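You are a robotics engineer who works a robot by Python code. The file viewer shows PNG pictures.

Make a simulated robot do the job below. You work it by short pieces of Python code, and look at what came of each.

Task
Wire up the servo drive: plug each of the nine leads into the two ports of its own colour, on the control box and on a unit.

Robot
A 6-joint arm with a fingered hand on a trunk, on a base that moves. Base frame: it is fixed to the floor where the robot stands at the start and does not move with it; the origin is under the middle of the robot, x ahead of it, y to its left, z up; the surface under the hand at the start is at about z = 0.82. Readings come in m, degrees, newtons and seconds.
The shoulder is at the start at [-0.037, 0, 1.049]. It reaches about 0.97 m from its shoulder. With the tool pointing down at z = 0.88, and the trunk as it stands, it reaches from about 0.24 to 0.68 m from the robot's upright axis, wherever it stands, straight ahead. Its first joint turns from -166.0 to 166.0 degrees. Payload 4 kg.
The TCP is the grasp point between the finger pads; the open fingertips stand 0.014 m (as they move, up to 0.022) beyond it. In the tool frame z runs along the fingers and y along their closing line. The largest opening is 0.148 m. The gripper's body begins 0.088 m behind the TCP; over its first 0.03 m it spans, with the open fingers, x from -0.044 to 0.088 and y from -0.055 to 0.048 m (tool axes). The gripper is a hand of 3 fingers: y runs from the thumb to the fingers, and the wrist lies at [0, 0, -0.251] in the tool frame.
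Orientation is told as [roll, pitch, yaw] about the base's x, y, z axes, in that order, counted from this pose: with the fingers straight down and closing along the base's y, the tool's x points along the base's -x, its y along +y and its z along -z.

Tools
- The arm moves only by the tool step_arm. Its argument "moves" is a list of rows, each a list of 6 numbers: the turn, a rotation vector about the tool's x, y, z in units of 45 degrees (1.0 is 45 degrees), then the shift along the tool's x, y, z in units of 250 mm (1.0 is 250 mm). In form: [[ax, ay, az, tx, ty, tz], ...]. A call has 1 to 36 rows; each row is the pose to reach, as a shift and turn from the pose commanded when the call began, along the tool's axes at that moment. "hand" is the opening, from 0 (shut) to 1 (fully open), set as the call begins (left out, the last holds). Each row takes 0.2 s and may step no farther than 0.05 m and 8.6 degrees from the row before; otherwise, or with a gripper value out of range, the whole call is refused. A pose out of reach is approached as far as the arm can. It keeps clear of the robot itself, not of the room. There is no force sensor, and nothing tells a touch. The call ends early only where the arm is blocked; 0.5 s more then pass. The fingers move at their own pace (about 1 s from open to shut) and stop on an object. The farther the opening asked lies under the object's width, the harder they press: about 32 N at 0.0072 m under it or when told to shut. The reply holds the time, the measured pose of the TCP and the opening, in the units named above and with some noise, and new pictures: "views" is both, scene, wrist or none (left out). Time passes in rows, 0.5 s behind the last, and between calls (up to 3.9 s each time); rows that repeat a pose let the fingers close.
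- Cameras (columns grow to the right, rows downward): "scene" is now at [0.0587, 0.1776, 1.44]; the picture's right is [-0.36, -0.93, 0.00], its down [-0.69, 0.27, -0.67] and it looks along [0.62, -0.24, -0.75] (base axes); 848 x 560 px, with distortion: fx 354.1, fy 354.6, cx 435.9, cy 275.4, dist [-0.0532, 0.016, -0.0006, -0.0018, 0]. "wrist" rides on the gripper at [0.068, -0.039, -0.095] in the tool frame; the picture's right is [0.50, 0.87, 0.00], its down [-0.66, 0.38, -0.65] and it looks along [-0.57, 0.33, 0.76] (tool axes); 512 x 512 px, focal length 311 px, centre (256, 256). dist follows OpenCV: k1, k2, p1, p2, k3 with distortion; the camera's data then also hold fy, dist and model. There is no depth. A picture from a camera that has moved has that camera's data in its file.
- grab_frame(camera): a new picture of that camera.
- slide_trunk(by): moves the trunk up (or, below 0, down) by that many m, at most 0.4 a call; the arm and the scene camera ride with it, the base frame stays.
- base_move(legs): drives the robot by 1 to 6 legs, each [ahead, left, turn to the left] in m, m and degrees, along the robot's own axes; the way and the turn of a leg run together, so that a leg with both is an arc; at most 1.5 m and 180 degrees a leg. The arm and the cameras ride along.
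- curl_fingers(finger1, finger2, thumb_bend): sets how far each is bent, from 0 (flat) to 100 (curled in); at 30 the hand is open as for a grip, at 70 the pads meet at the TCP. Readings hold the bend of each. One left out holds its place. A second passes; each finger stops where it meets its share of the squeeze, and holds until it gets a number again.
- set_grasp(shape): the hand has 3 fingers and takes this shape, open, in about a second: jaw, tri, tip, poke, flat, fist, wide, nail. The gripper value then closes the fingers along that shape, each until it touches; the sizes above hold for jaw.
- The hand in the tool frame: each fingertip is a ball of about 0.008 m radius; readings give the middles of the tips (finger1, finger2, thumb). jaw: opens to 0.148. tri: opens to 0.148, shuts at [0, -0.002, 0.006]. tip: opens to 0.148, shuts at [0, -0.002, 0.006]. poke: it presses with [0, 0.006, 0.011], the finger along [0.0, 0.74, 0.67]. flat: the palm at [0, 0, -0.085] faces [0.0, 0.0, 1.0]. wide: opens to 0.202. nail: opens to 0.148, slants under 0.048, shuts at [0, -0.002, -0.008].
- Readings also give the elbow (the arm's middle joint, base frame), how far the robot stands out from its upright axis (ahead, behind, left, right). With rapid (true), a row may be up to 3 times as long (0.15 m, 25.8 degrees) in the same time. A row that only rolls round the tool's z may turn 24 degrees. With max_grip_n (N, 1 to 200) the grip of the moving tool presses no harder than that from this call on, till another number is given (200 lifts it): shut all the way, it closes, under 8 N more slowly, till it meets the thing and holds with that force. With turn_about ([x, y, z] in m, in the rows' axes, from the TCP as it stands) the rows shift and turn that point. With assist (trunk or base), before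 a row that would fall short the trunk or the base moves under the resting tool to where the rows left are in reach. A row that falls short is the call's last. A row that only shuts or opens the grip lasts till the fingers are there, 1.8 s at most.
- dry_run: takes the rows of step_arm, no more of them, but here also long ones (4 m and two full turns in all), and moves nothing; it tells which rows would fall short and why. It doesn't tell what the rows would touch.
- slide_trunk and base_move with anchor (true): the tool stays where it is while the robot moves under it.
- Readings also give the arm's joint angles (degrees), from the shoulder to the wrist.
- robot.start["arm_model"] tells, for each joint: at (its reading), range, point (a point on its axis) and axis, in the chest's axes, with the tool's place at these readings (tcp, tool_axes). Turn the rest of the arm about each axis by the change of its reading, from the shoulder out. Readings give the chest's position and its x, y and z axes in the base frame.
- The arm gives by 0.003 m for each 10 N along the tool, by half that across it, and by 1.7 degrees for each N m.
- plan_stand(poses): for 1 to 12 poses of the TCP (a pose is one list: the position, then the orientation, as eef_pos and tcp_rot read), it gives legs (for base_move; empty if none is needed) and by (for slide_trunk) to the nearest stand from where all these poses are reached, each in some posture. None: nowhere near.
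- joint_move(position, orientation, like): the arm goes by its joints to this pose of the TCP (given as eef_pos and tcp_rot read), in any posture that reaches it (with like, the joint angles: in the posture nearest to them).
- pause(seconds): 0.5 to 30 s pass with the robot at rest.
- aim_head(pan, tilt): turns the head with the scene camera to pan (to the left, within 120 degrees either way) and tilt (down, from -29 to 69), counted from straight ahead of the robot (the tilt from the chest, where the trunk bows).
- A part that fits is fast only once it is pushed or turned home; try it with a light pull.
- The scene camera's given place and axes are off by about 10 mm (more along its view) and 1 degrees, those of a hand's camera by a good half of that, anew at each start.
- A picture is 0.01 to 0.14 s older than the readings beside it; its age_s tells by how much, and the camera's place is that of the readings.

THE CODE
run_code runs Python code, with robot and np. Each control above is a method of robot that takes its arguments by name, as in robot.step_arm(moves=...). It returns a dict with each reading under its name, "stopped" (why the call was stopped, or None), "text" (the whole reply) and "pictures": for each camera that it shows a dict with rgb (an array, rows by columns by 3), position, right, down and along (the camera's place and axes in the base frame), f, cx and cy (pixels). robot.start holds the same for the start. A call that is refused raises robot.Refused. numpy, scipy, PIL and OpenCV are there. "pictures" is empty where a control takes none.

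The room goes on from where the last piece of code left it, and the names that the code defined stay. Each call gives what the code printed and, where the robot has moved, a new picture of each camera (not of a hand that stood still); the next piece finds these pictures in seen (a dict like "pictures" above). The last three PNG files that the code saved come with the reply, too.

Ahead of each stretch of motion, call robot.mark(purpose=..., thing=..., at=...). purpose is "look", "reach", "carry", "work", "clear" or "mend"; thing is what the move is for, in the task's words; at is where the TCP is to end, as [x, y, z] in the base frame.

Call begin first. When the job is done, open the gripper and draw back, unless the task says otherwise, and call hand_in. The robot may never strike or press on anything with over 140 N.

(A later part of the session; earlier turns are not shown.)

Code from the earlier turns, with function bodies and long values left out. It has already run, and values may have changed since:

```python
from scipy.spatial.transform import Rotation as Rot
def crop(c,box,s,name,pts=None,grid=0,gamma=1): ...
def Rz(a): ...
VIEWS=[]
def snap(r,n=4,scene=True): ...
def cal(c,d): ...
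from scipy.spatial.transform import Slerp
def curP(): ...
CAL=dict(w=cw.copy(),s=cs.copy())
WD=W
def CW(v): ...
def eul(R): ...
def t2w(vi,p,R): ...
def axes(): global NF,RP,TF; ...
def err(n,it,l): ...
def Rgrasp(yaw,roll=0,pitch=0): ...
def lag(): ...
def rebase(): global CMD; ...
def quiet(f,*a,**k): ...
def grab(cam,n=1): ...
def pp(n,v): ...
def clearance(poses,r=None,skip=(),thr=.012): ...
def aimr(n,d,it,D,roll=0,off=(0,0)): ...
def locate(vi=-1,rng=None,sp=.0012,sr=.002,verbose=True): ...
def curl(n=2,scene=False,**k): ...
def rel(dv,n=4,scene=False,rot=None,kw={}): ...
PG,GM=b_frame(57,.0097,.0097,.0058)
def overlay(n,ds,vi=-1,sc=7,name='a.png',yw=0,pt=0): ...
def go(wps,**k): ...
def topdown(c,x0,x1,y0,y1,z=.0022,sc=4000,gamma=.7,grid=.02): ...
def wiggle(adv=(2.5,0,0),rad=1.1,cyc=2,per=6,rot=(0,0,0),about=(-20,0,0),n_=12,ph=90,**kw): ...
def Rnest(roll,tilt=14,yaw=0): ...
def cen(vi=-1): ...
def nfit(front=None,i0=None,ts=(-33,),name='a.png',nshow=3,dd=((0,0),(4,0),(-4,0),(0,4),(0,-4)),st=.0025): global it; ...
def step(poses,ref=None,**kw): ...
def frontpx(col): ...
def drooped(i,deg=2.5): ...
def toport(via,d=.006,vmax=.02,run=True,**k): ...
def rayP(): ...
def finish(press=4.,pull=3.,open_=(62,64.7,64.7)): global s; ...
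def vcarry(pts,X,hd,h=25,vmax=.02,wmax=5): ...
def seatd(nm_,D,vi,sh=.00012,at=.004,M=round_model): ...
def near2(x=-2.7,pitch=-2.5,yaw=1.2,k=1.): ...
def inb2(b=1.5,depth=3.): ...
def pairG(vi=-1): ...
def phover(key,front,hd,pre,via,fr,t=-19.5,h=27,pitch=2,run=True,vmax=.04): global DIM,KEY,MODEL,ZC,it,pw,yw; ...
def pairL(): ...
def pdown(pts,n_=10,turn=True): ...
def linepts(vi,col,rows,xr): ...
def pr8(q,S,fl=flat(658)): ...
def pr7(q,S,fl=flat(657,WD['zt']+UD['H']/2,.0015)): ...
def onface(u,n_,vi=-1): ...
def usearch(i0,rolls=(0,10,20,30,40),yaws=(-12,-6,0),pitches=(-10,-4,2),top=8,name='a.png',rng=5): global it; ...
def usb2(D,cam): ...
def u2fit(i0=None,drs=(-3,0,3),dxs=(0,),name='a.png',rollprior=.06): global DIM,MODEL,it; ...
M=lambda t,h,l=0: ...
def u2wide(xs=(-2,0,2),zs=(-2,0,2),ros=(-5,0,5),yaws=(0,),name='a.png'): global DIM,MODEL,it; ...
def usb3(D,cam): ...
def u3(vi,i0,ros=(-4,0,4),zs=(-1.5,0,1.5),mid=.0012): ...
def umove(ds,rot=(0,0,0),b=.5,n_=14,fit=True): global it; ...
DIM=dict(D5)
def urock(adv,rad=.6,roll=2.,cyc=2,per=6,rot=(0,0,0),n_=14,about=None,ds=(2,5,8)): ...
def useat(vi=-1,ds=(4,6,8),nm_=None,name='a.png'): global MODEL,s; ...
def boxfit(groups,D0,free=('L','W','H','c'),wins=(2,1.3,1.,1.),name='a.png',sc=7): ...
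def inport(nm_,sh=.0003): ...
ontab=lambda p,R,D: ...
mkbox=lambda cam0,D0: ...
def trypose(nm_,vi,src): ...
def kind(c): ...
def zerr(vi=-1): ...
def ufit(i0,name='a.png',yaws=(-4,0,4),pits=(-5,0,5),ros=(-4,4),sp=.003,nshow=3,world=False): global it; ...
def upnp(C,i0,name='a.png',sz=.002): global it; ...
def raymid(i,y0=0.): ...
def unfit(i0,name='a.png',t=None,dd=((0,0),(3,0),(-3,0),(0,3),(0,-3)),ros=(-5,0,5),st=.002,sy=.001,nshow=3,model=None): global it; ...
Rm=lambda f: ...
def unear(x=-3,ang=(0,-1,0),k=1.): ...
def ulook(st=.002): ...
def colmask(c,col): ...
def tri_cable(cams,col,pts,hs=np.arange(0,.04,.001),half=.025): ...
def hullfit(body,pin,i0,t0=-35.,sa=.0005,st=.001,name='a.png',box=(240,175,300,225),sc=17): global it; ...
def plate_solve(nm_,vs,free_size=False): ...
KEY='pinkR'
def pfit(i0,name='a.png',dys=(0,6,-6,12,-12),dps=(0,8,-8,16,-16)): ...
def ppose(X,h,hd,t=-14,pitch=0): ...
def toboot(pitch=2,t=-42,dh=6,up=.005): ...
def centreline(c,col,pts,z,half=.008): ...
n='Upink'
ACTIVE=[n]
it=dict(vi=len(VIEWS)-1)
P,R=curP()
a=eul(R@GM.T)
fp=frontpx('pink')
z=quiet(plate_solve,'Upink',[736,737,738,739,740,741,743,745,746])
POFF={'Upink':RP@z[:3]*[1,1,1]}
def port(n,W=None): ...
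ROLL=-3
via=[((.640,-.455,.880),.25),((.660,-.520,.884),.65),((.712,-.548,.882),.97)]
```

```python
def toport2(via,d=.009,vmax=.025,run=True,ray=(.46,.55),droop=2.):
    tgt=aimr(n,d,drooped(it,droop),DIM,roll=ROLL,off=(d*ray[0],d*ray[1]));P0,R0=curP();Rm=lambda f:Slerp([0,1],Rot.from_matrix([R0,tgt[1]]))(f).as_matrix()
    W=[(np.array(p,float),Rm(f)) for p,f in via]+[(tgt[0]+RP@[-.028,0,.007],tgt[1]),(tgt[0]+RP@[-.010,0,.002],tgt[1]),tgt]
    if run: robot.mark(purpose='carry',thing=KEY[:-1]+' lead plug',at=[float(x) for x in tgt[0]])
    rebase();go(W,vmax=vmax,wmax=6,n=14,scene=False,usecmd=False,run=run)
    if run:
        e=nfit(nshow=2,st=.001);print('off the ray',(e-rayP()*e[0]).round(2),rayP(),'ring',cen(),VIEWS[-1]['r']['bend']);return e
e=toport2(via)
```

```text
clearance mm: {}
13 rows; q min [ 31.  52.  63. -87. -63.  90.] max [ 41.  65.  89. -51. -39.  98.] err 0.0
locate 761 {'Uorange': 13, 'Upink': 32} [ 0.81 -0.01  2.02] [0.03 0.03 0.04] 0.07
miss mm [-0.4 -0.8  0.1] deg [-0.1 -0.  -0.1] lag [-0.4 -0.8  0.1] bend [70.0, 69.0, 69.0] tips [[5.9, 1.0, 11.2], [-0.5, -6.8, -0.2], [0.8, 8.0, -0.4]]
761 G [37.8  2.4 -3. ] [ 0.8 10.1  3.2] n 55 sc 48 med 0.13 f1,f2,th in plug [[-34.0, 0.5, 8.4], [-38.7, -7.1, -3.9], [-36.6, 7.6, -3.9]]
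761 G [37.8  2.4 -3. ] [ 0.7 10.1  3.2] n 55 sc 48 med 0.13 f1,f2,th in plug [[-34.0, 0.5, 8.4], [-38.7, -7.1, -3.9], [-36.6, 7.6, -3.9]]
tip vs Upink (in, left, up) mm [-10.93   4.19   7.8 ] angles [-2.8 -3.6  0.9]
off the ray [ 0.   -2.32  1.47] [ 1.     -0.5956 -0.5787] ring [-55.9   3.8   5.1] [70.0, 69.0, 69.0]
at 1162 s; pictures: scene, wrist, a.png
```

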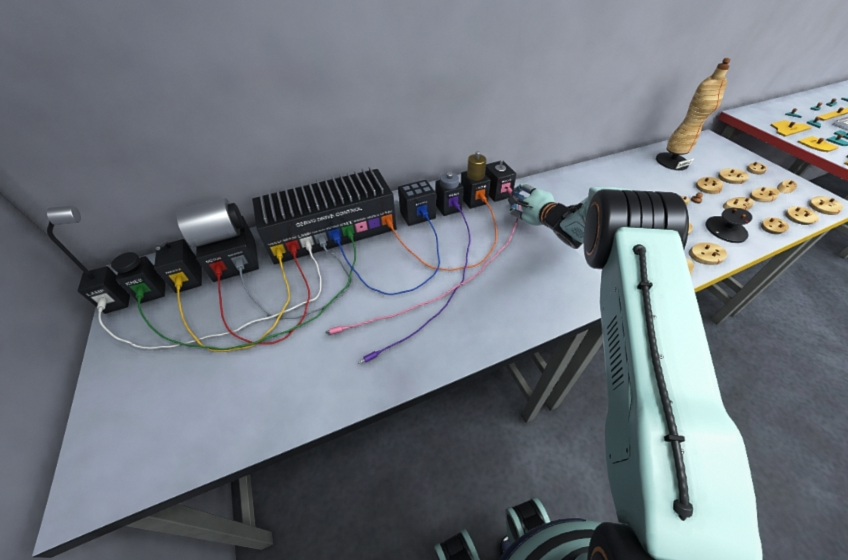

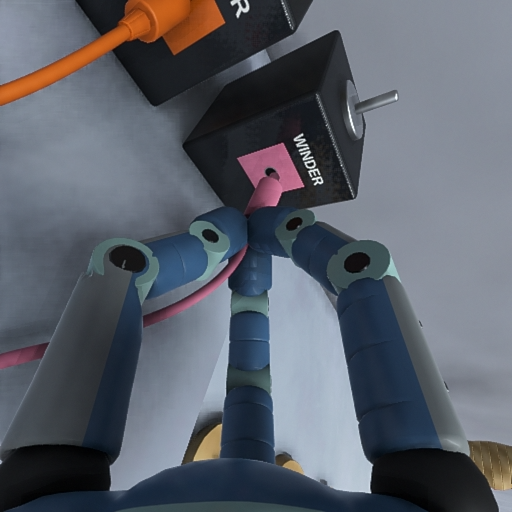

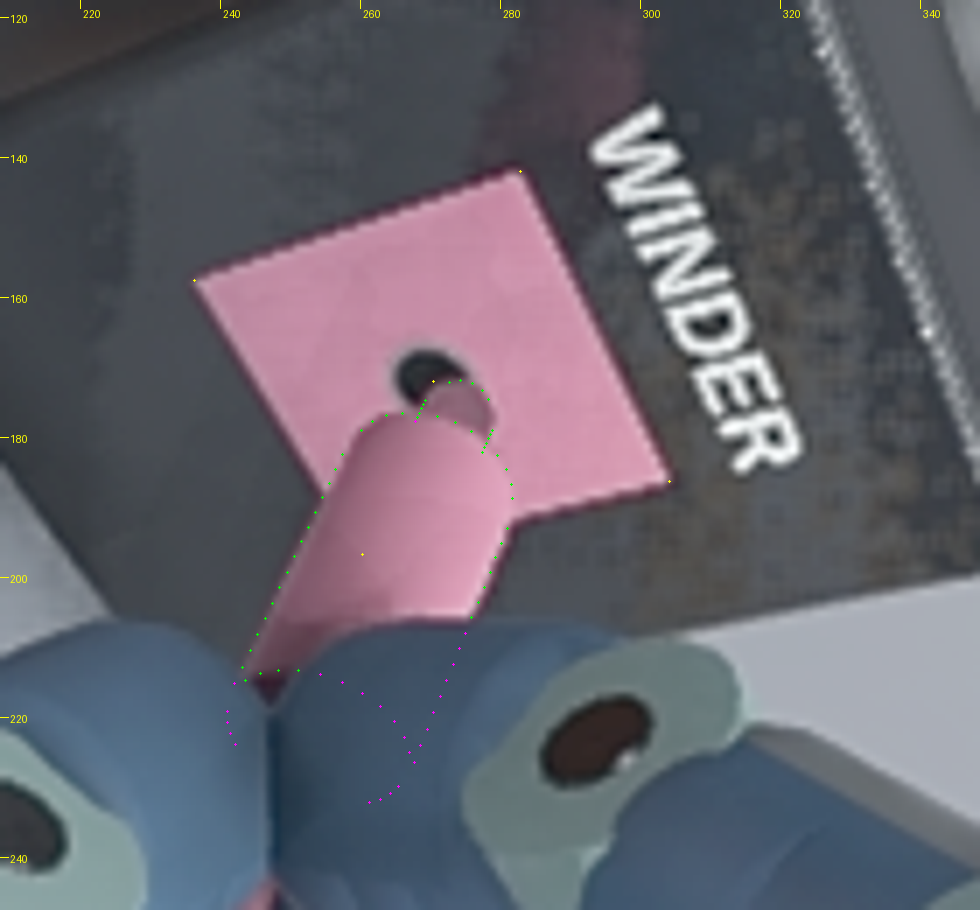

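```python
def near3(x=-3.,pitch=-2.5,yaw=1.2,k=1.):
    robot.mark(purpose='work',thing=KEY[:-1]+' lead plug into its port',at=[float(v) for v in pp(n,(-34,0,-4))])
    e=quiet(err,n,it,DIM['l']);p,Q=t2w(it['vi'],it['p'],it['R']);a=eul(RP.T@Q);tip=p+Q[:,0]*DIM['l'];P,R=curP();ry=rayP();off=ry*e[0]-e;al=ry*(x-e[0])
    rv=RP@np.array([0,pitch-a[1],yaw-a[2]])*k;ps=[]
    for f,g in ((.2,.5),(.65,1),(1,1)):
        T=Rot.from_rotvec(rv*g,degrees=True).as_matrix();ps.append((tip+T@(P-tip)+RP@(off*g+al*f)/1000,T@R))
    clearance(ps,thr=.004);r=step(ps);snap(r,14,False);locate(verbose=False);e=nfit(nshow=1,st=.001);print('off the ray',(e-rayP()*e[0]).round(2),'ring',cen(),'lag',lag(),r['bend']);return e
e=near3()
```

```text
clearance mm: {}
762 G [37.6  2.6 -2.8] [ 0.8 10.   3.2] n 39 sc 36 med 0.1 f1,f2,th in plug [[-33.7, 0.3, 8.2], [-38.4, -7.3, -4.1], [-36.3, 7.4, -4.1]]
tip vs Upink (in, left, up) mm [-2.29  1.49  1.11] angles [-2.8 -2.6  0.9]
off the ray [ 0.    0.07 -0.25] ring [-47.1   0.9  -0.9] lag [ 0.5 -1.1 -0.8] [70.0, 69.0, 69.0]
at 1163 s; pictures: scene, wrist, a.png
```

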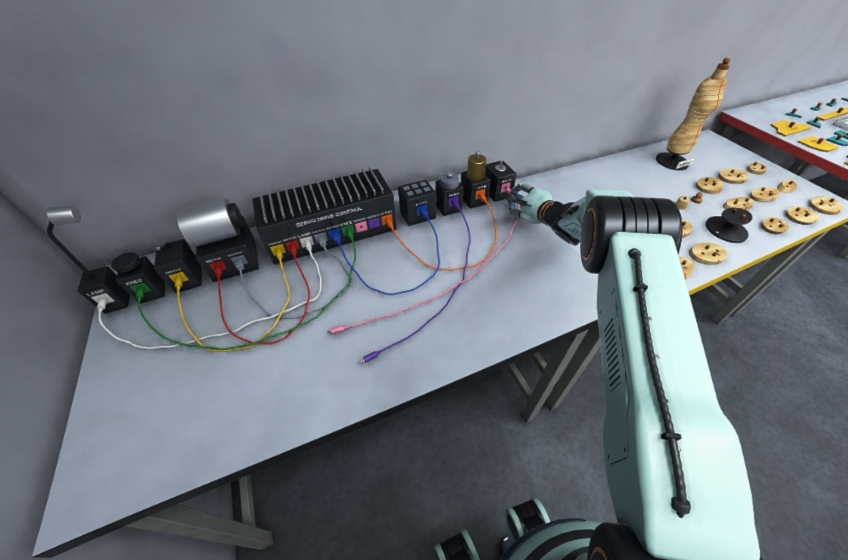

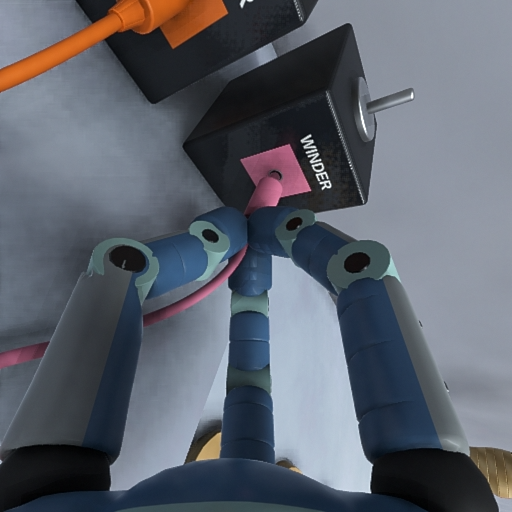

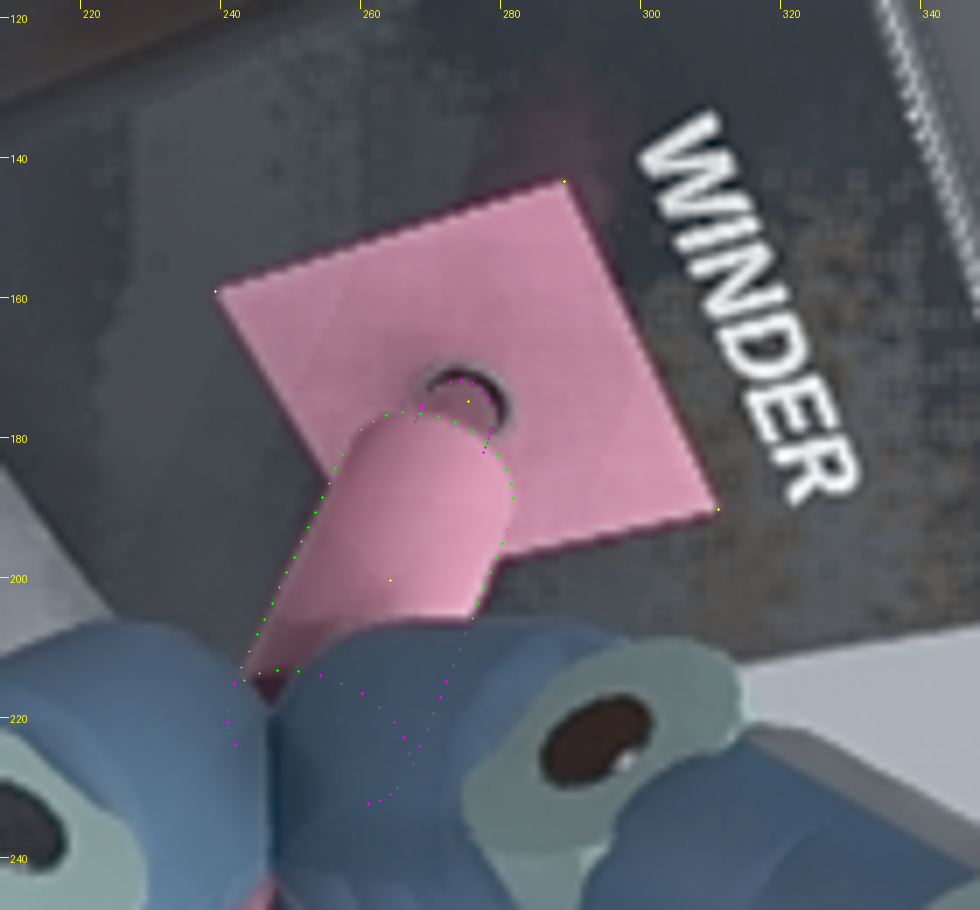

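```python
print(len(VIEWS)-1, VIEWS[-1]['r']['clock'], n, ACTIVE, it['vi'])
c=grab('wrist',8);print(np.abs(c['rgb'].astype(float)-VIEWS[-1]['w']['rgb'])[150:230,230:310].mean(),np.array(c['position'])-VIEWS[-1]['w']['position']);crop(c,(235,150,305,220),12,None,gamma=.7,grid=10).save('a.png')
```

```text
762 1162.8 Upink ['Upink'] 762
0.5532291666666667 [0. 0. 0.]
at 1163 s; pictures: a.png
```

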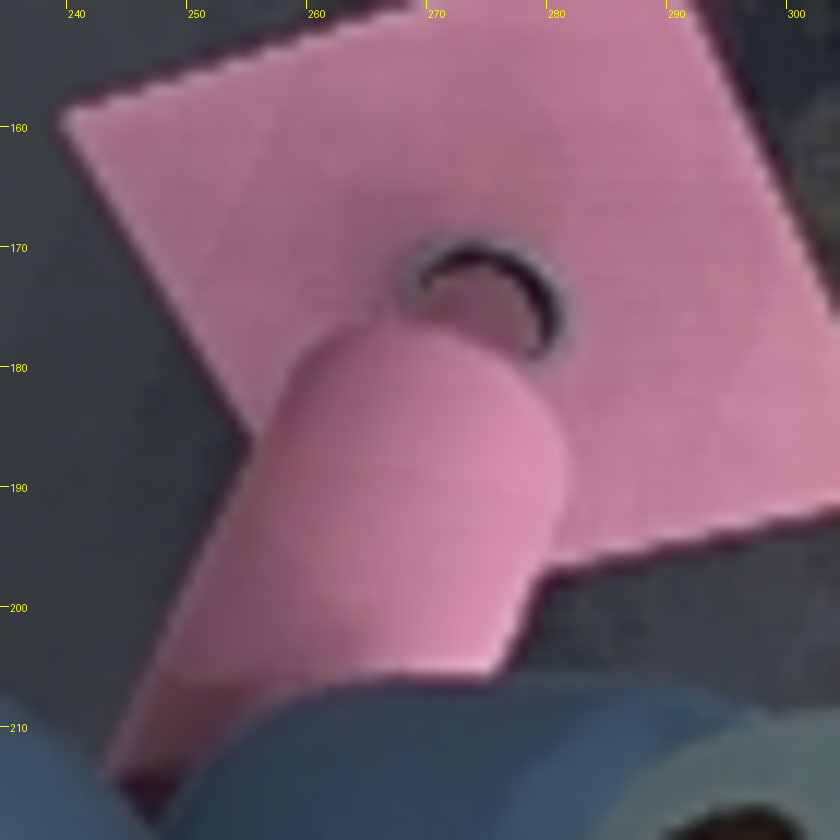

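```python
inb2(b=.9,depth=3)
```

```text
locate 763 {'Uorange': 12, 'Upink': 32} [1.22 0.27 0.82] [0.03 0.01 0.02] 0.04
moved [ 4.04 -2.33  2.19] asked [ 4.39 -0.92  0.41] lag [-0.4 -1.4  1.8] tips [[8.1, -0.7, 11.0], [0.8, -9.9, -0.7], [0.5, 8.2, -0.2]]
ring [-42.1  -3.    1.4] [69.0, 68.0, 70.0]
at 1164 s; pictures: scene, wrist, a.png
```

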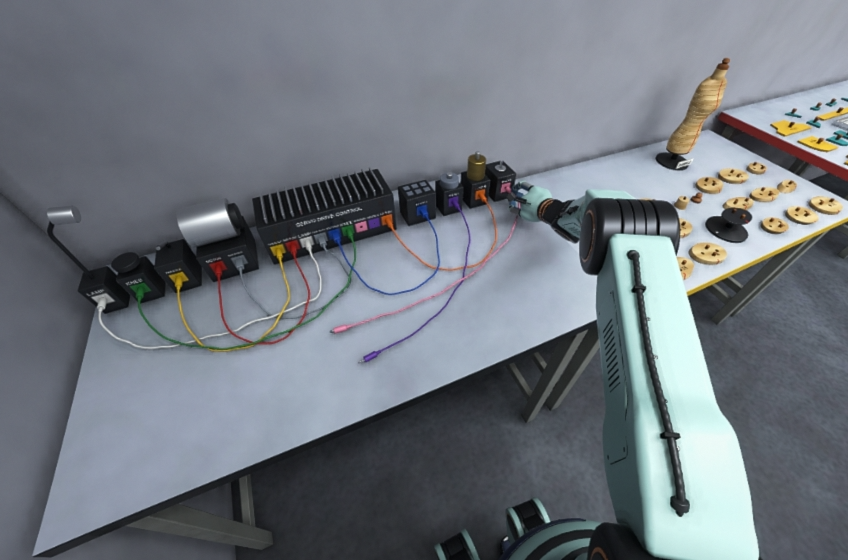

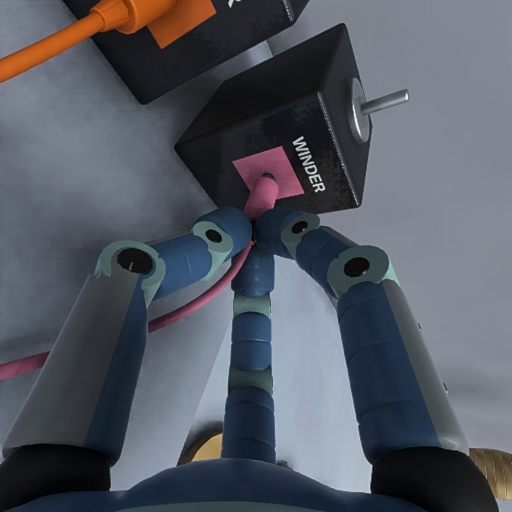

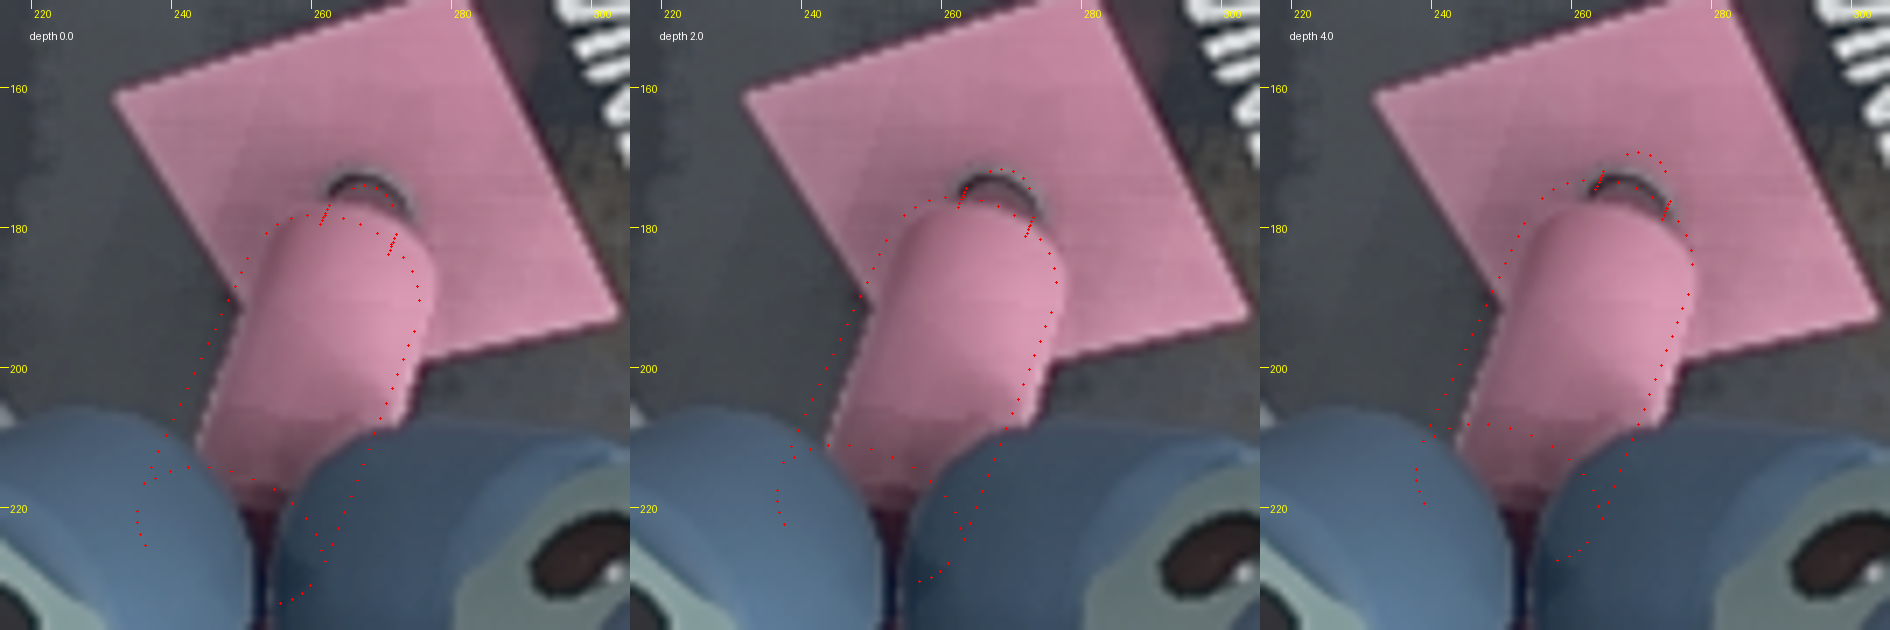

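```python
rel([(0,1.6,-.7),(.3,3,-1.2)],n=1);c=cen();print(c,VIEWS[-1]['r']['bend']);wiggle(adv=(3,-c[1]*.6,-c[2]*.5),rad=.5,cyc=1,about=tuple(c));print(cen());overlay(n,[2,4,6],sc=7)
```

```text
locate 764 {'Uorange': 12, 'Upink': 32} [1.46 0.07 1.47] [0.04 0.04 0.  ] 0.03
moved [ 0.15  2.54 -2.1 ] asked [ 0.3  3.  -1.2] lag [-0.5 -1.9  0.9] tips [[9.3, -0.2, 10.8], [1.3, -8.6, 0.2], [0.5, 8.2, -0.2]]
[-41.4   0.1  -0.3] [69.0, 68.0, 70.0]
clearance mm: {}
locate 765 {'Uorange': 13, 'Upink': 32} [ 1.84 -0.88  1.13] [0.03 0.02 0.04] 0.07
bend [71.0, 69.0, 70.0] lag [-1.7  0.2  0.5] tips [[-39.7, 4.6, 5.1], [-42.6, -5.2, -4.4], [-41.1, 9.9, -5.1]] hand [ -3.  -12.6  -1.8]
[-41.1   3.1  -1.5]
at 1166 s; pictures: scene, wrist, a.png
```

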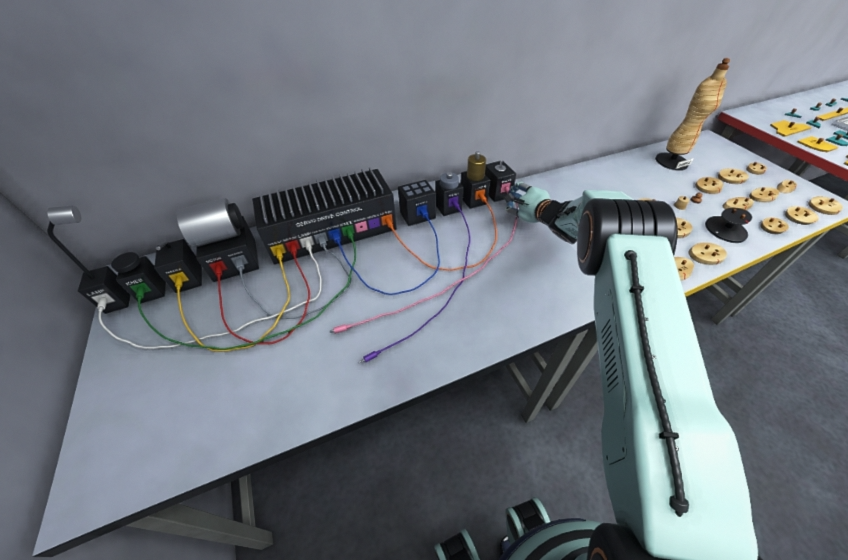

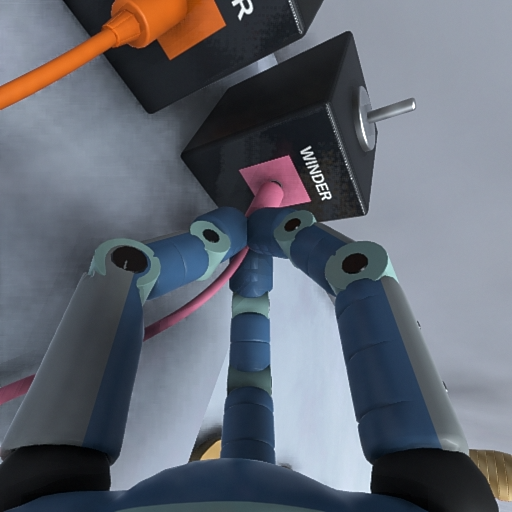

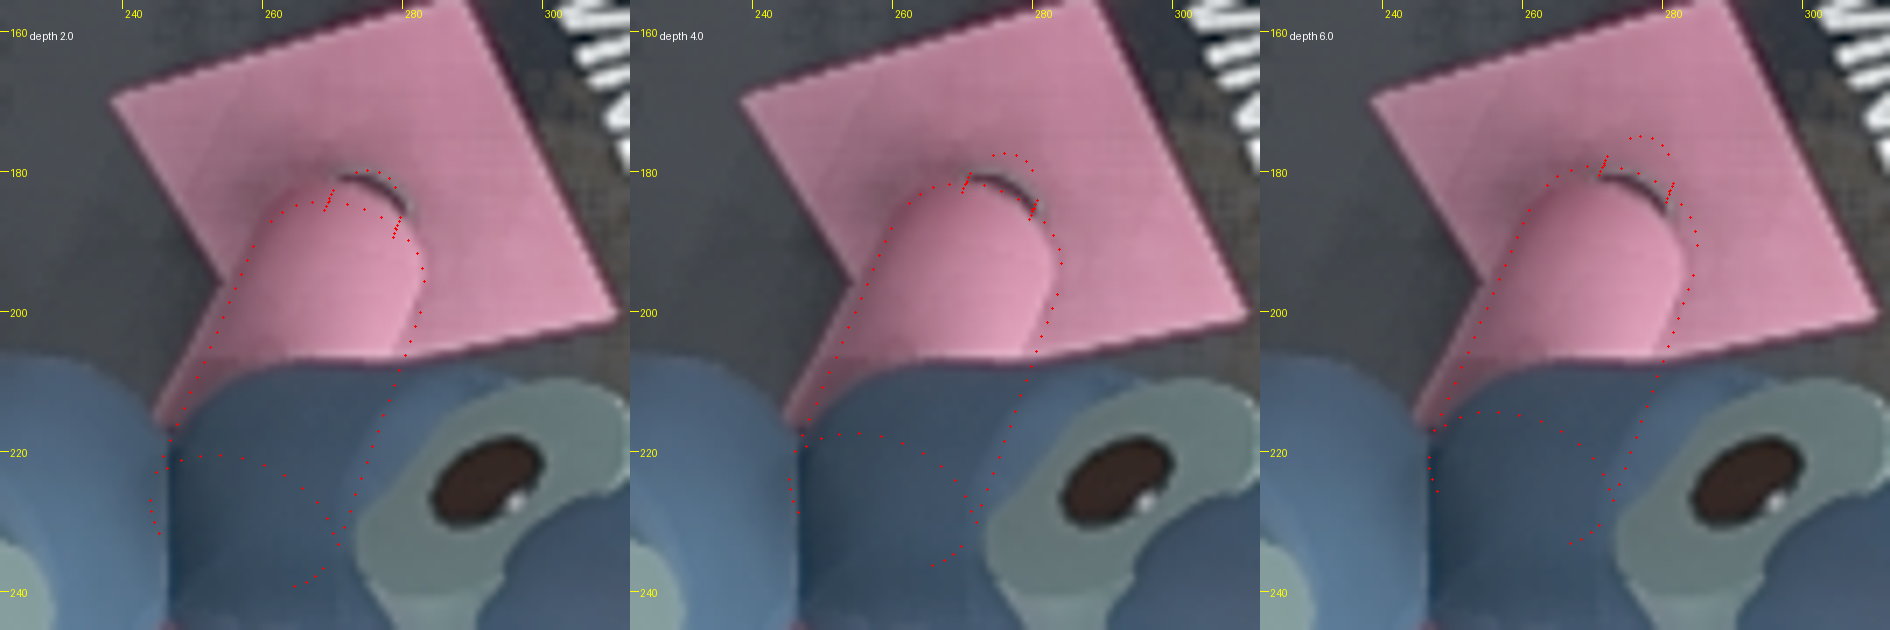

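```python
c=cen();P,R=curP();rot=RP.T@Rot.from_matrix(Rnest(ROLL,10.5)@R.T).as_rotvec(degrees=True);print(rot)
wiggle(adv=(4.5,-c[1]*.75,(-c[2]+.7)*.85),rad=.6,cyc=2,rot=rot,about=tuple(c));print(cen());overlay(n,[4,6,8],sc=7)
```

```text
[-0.1705 -9.8919  3.4931]
clearance mm: {}
locate 766 {'Uorange': 16, 'Upink': 27} [1.38 0.   1.87] [ 0.04  0.06 -0.  ] 0.04
bend [69.0, 69.0, 70.0] lag [-1.4  0.9  0.7] tips [[-34.1, 0.9, 10.6], [-34.8, -8.9, -1.0], [-35.6, 8.1, -2.9]] hand [ -2.9 -22.6   2.2]
[-34.8   0.    2.2]
at 1169 s; pictures: scene, wrist, a.png
```

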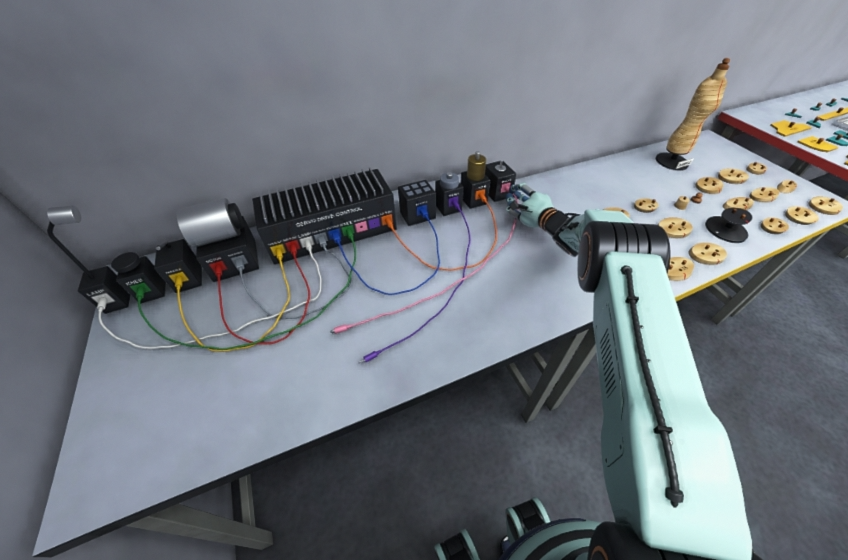

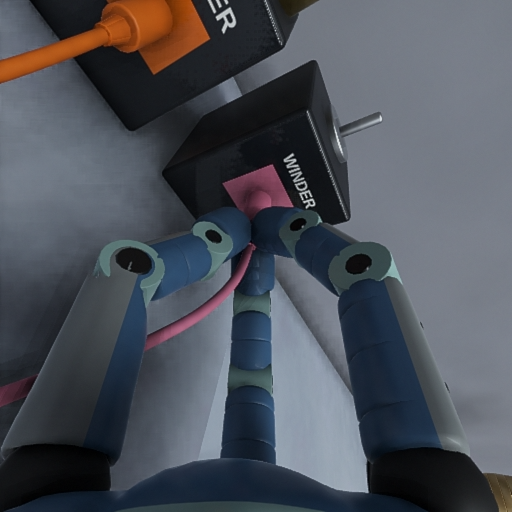

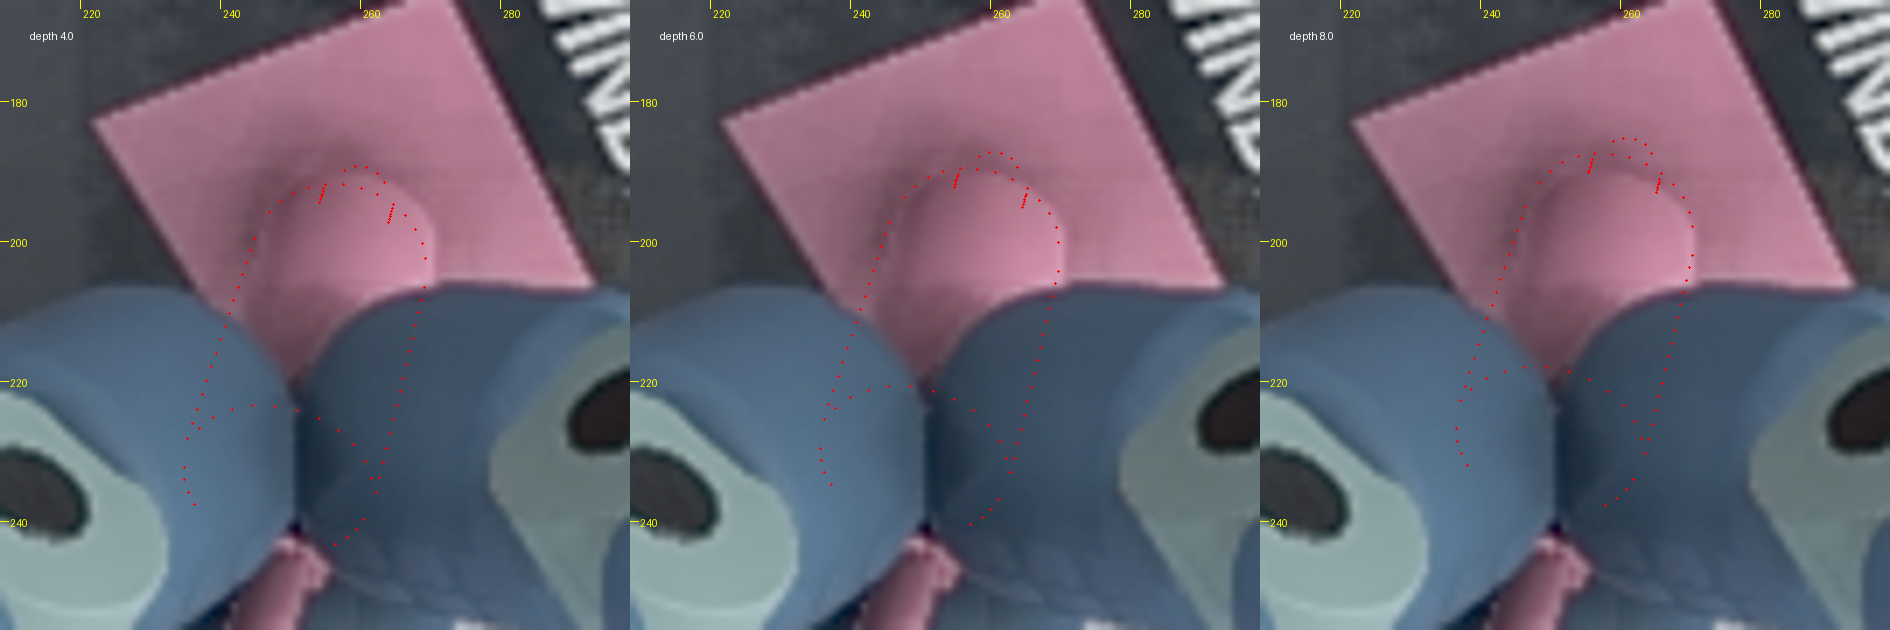

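```python
c=cen();wiggle(adv=(7.5,.5,-1.8),rad=.85,cyc=2,about=tuple(c));print(cen());overlay(n,[7.7,8.7],sc=7)
```

```text
clearance mm: {}
locate 767 {'Uorange': 16, 'Upink': 26} [ 0.76 -0.24  0.93] [0.02 0.03 0.01] 0.04
bend [70.0, 69.0, 70.0] lag [-4.6  0.3  2.1] tips [[-29.7, 0.1, 9.6], [-31.3, -9.1, -3.8], [-32.7, 7.8, -2.9]] hand [ -3.  -22.8   2.1]
[-31.2  -0.4   1. ]
at 1172 s; pictures: scene, wrist, a.png
```

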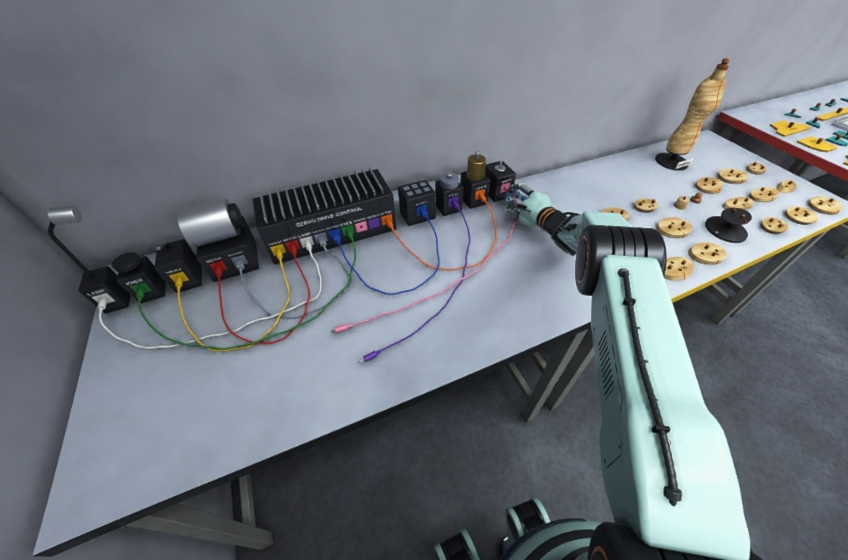

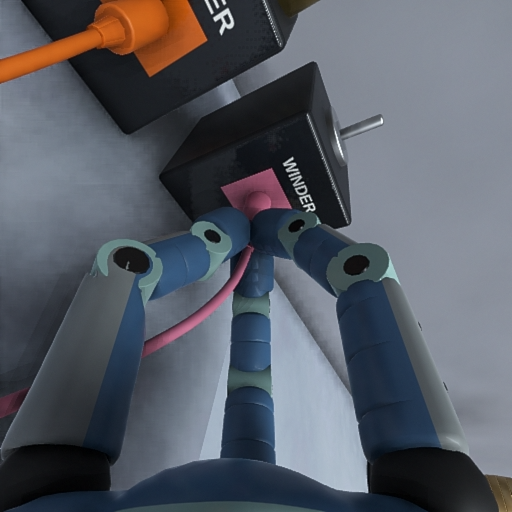

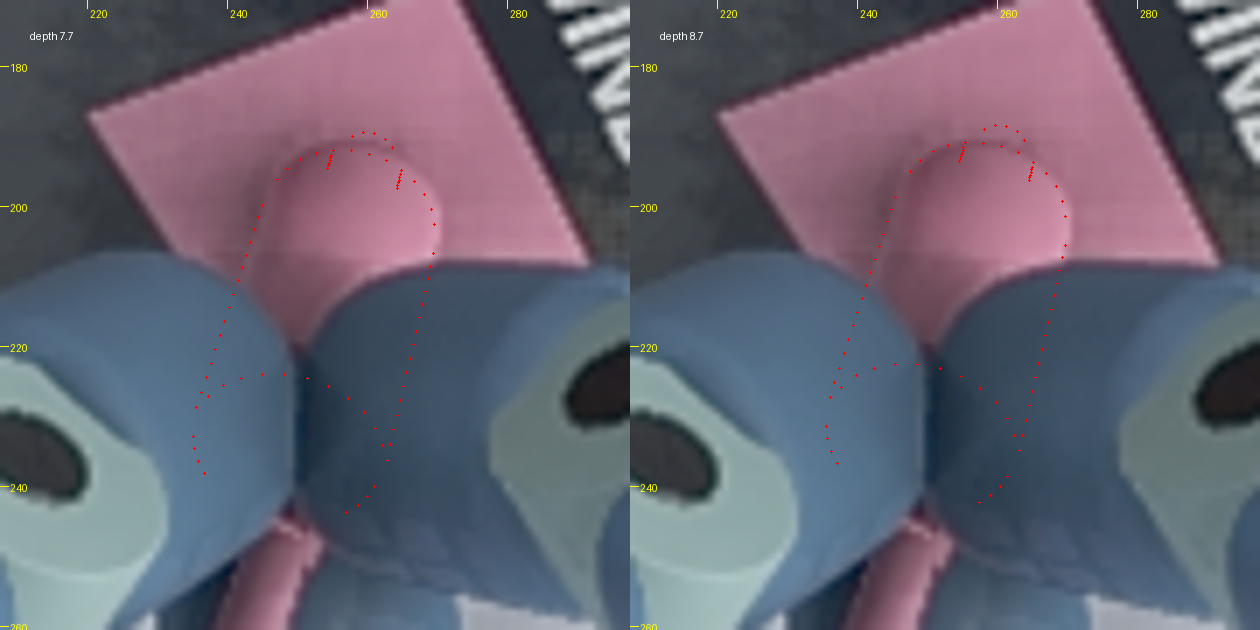

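```python
finish(press=3.5);print(seatd(n,DIM,len(VIEWS)-1))
```

```text
True,  True,  True,  True,  True,  True, False,  True,  True,  True, False, False, False, False, False,
       False,  True,  True,  True,  True,  True,  True,  True,  True,  True,  True,  True, False,  True,  True,  True,  True, False, False, False, False,
       False, False,  True,  True,  True,  True,  True,  True,  True,  True,  True,  True,  True,  True,  True,  True,  True,  True,  True,  True,  True,
        True,  True,  True,  True,  True, False, False, False, False, False,  True,  True,  True,  True,  True,  True,  True,  True]), 'q': array([[240.8877, 224.7015],
       [241.509 , 222.6236],
       [242.1201, 220.5753],
       [242.6211, 218.5256],
       [243.2049, 216.5321],
       [245.0434, 214.948 ],
       [245.266 , 212.9059],
       [246.0177, 211.0528],
       [246.615 , 209.1818],
       [247.1576, 207.3224],
       [247.5986, 205.4598],
       [247.5554, 203.4779],
       [248.8158, 199.9996],
       [249.2467, 198.2386],
       [249.4222, 196.4253],
       [268.5107, 231.7299],
       [268.7822, 229.5767],
       [269.3709, 227.5194],
       [269.7208, 225.4448],
       [270.1075, 223.4079],
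       [270.8916, 221.4814],
       [270.2017, 219.285 ],
       [270.6509, 217.3481],
       [271.1419, 215.4476],
       [271.3543, 213.5179],
       [271.2948, 211.5599],
       [273.4887, 208.191 ],
       [273.6346, 206.3517],
       [273.9049, 204.5623],
       [274.4547, 202.8539],
       [252.0281, 192.9941],
       [253.3672, 191.3497],
       [255.0918, 189.908 ],
       [257.2491, 188.923 ],
       [259.6751, 188.457 ],
       [262.2238, 188.3141],
       [264.827 , 188.5939],
       [267.2355, 189.6226],
       [269.8477, 190.3407],
       [270.8471, 192.9946],
       [272.554 , 194.565 ],
       [273.7368, 196.4861],
       [274.5232, 198.5778],
       [243.0252, 223.3798],
       [245.4476, 222.4204],
       [247.4771, 220.3232],
       [250.4358, 219.532 ],
       [253.655 , 219.5209],
       [256.8957, 220.0968],
       [259.8885, 221.4223],
       [262.6445, 222.9645],
       [264.8811, 224.9647],
       [266.5191, 227.2248],
       [268.6963, 229.2993],
       [240.3889, 228.9835],
       [240.7023, 230.857 ],
       [241.6715, 232.5366],
       [242.5447, 234.2677],
       [267.0463, 235.7072],
       [265.9732, 237.2308],
       [264.5789, 238.5353],
       [262.8288, 239.4487]]), 'n': array([[-0.9573, -0.2891],
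       [-0.9573, -0.2891],
       [-0.9573, -0.2891],
       [-0.9573, -0.2891],
       [-0.9573, -0.2891],
       [-0.9573, -0.2891],
       [-0.9573, -0.2891],
       [-0.9573, -0.2891],
       [-0.9573, -0.2891],
       [-0.9573, -0.2891],
       [-0.9573, -0.2891],
       [-0.9573, -0.2891],
       [-0.9573, -0.2891],
       [-0.9573, -0.2891],
       [-0.9573, -0.2891],
       [-0.9801, -0.1987],
       [-0.9801, -0.1987],
       [-0.9801, -0.1987],
       [-0.9801, -0.1987],
       [-0.9801, -0.1987],
       [-0.9801, -0.1987],
       [-0.9801, -0.1987],
       [-0.9801, -0.1987],
       [-0.9801, -0.1987],
       [-0.9801, -0.1987],
       [-0.9801, -0.1987],
       [-0.9801, -0.1987],
       [-0.9801, -0.1987],
       [-0.9801, -0.1987],
       [-0.9801, -0.1987],
       [-0.8297, -0.5583],
       [-0.6722, -0.7403],
       [-0.49  , -0.8717],
       [-0.2991, -0.9542],
       [-0.1097, -0.994 ],
       [ 0.0737, -0.9973],
       [ 0.2494, -0.9684],
       [ 0.417 , -0.9089],
       [ 0.5752, -0.818 ],
       [ 0.721 , -0.693 ],
       [ 0.8476, -0.5306],
       [ 0.9439, -0.3302],
       [ 0.9953, -0.0972],
       [-0.7318, -0.6815],
       [-0.528 , -0.8492],
       [-0.3182, -0.948 ],
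       [-0.1176, -0.9931],
       [ 0.0701, -0.9975],
       [ 0.2469, -0.969 ],
       [ 0.4156, -0.9096],
       [ 0.578 , -0.8161],
       [ 0.7321, -0.6812],
       [ 0.8688, -0.4952],
       [ 0.9678, -0.2519],
       [-0.9998, -0.0197],
       [-0.9799,  0.1994],
       [-0.9198,  0.3925],
       [-0.833 ,  0.5532],
       [ 0.8901,  0.4558],
       [ 0.7689,  0.6394],
       [ 0.6242,  0.7813],
       [ 0.4712,  0.882 ]]), 'w': array([1.    , 1.    , 1.    , 1.    , 1.    , 1.    , 1.    , 1.    , 1.    , 0.9712, 0.8457, 0.6258, 0.6895, 0.7169, 0.663 , 1.    , 1.    , 1.    , 1.    ,
       1.    , 1.    , 1.    , 1.    , 1.    , 1.    , 1.    , 0.8274, 1.    , 1.    , 1.    , 0.9532, 1.    , 1.    , 1.    , 1.    , 1.    , 1.    , 1.    ,
       0.7546, 1.    , 1.    , 1.    , 1.    , 0.6917, 0.8261, 0.9981, 1.    , 1.    , 1.    , 1.    , 1.    , 1.    , 1.    , 1.    , 1.    , 1.    , 1.    ,
       1.    , 1.    , 1.    , 1.    , 1.    ]), 'e': array([-0.4545, -0.4593, -0.4652, -0.577 , -0.5932,  0.71  ,  0.3338,  0.5188,  0.5507,  0.5183,  0.3539, -0.1219,  0.0057, -0.0626, -0.2934,  0.1608, -0.0001,
        0.1689,  0.1005,  0.0755,  0.4621, -0.6497, -0.5935, -0.4891, -0.6636, -1.1103,  0.3078,  0.1503,  0.0604,  0.2605,  0.1822,  0.1237, -0.0435, -0.0972,
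       -0.0587, -0.1583, -0.3056, -0.14  , -0.6177,  0.5555,  0.1786, -0.052 , -0.3683,  0.0801,  0.7514, -0.1403, -0.2719, -0.2088, -0.1544,  0.1069,  0.0777,
        0.1236,  0.1578, -1.0722, -0.5664, -0.4227,  0.0039, -0.0516, -0.3787, -0.3255, -0.2857, -0.0911]), 'sd': array([0.0003, 0.0001, 0.0001, 0.02  , 0.0061, 0.0071]), 'u': array([[241.3186, 224.8468],
       [241.9446, 222.7697],
       [242.5616, 220.7225],
       [243.1698, 218.7045],
       [243.7694, 216.715 ],
       [244.3605, 214.7536],
       [244.9434, 212.8196],
       [245.5182, 210.9124],
       [246.0851, 209.0315],
       [246.6442, 207.1764],
       [247.1957, 205.3464],
       [247.7398, 203.5412],
       [248.2765, 201.7602],
       [248.8062, 200.0029],
       [249.3288, 198.2689],
       [249.8445, 196.5576],
       [258.8811, 191.2637],
       [258.9844, 190.8841],
       [259.0873, 190.5057],
       [259.1899, 190.1284],
       [259.2923, 189.7522],
       [259.3943, 189.3771],
       [268.3526, 231.7003],
       [268.7819, 229.5784],
       [269.2051, 227.4869],
       [269.6222, 225.4252],
       [270.0335, 223.3926],
       [270.4389, 221.3886],
       [270.8388, 219.4125],
       [271.233 , 217.4638],
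       [271.6219, 215.5419],
       [272.0054, 213.6462],
       [272.3838, 211.7763],
       [272.757 , 209.9315],
       [273.1252, 208.1114],
       [273.4886, 206.3156],
       [273.8472, 204.5434],
       [274.201 , 202.7945],
       [268.7751, 193.8035],
       [268.8634, 193.4205],
       [268.9515, 193.0385],
       [269.0393, 192.6577],
       [269.1269, 192.2781],
       [269.2142, 191.8996],
       [251.8674, 192.8907],
       [253.2808, 191.2611],
       [255.1092, 189.9482],
       [257.2736, 189.0171],
       [259.6768, 188.5159],
       [262.2073, 188.4716],
       [264.746 , 188.8886],
       [267.1725, 189.7477],
       [269.3724, 191.0072],
       [271.2436, 192.6054],
       [272.7019, 194.4648],
       [273.6853, 196.4965],
       [274.1559, 198.6058],
       [242.9355, 223.3062],
       [244.9653, 221.6491],
       [247.5236, 220.4559],
       [250.4731, 219.8015],
       [253.6486, 219.7298],
       [256.8678, 220.249 ],
       [259.944 , 221.3301],
       [262.7   , 222.9087],
       [264.9805, 224.8901],
       [266.6621, 227.1571],
       [267.6611, 229.5785],
       [262.3024, 186.7043],
       [263.7553, 186.1009],
       [265.427 , 186.1775],
       [266.9315, 186.918 ],
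       [267.9226, 188.1496],
       [240.9548, 229.0127],
       [241.1206, 230.7924],
       [241.6763, 232.5578],
       [242.5998, 234.2576],
       [266.7101, 235.5328],
       [265.7267, 237.0181],
       [264.4079, 238.3061],
       [262.7968, 239.3624]]), 'C': array([[ 0.    , -0.    , -0.    , -0.    , -0.    ,  0.    ],
       [-0.    ,  0.    ,  0.    ,  0.    ,  0.    , -0.    ],
       [-0.    ,  0.    ,  0.    ,  0.    , -0.    , -0.    ],
       [-0.    ,  0.    ,  0.    ,  0.0004,  0.    , -0.    ],
       [-0.    ,  0.    , -0.    ,  0.    ,  0.    , -0.    ],
       [ 0.    , -0.    , -0.    , -0.    , -0.    ,  0.0001]]), 'sc': np.float64(46.395344361243055)}
at 1176 s; pictures: scene, wrist, a.png
```

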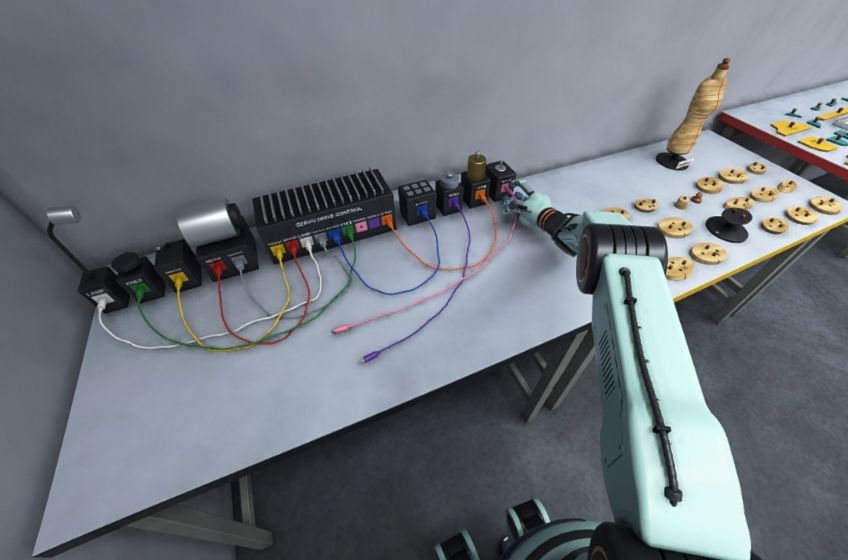

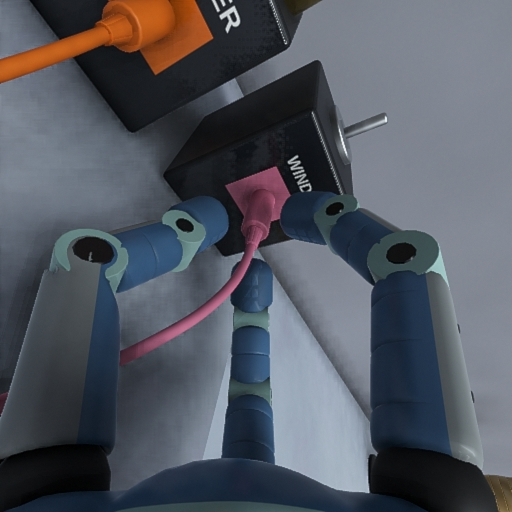

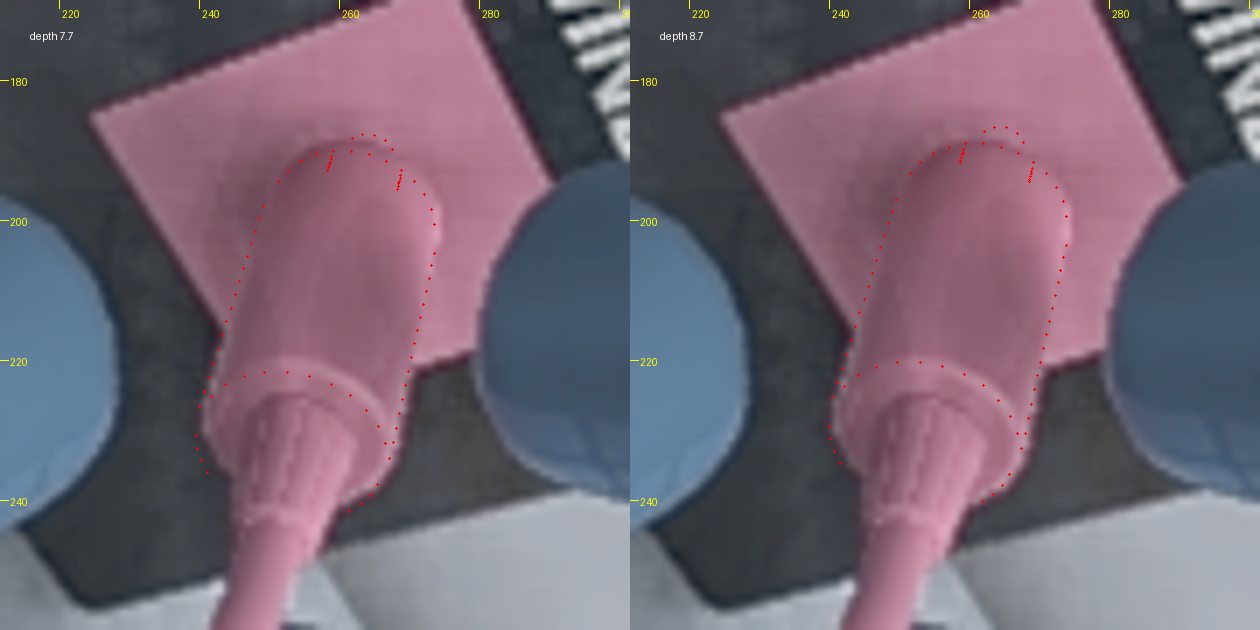

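```python
_=seatd(n,DIM,len(VIEWS)-1)
for vi in (767,768,769): print(vi,cen(vi),VIEWS[vi]['r']['bend'])
cs=cal(grab('scene',14),CAL['s']);topdown(cs,.44,.88,-.34,.16,z=.003,sc=2000,grid=.02).save('a.png');topdown(cs,.52,.64,-.06,.08,z=.0065,sc=6000,grid=.01).save('b.png')
```

```text
Upink 770 front face vs plate [(46, 0.54, [0.4, 0.3]), (46, 0.55, [0.4, 0.4]), (46, 0.55, [0.4, 0.4])]
767 [-31.2  -0.4   1. ] [70.0, 69.0, 70.0]
768 [-30.5   0.3   1.8] [70.0, 69.0, 70.0]
769 [-31.6   0.1   0.7] [69.0, 68.0, 70.0]
at 1176 s; pictures: a.png, b.png
```

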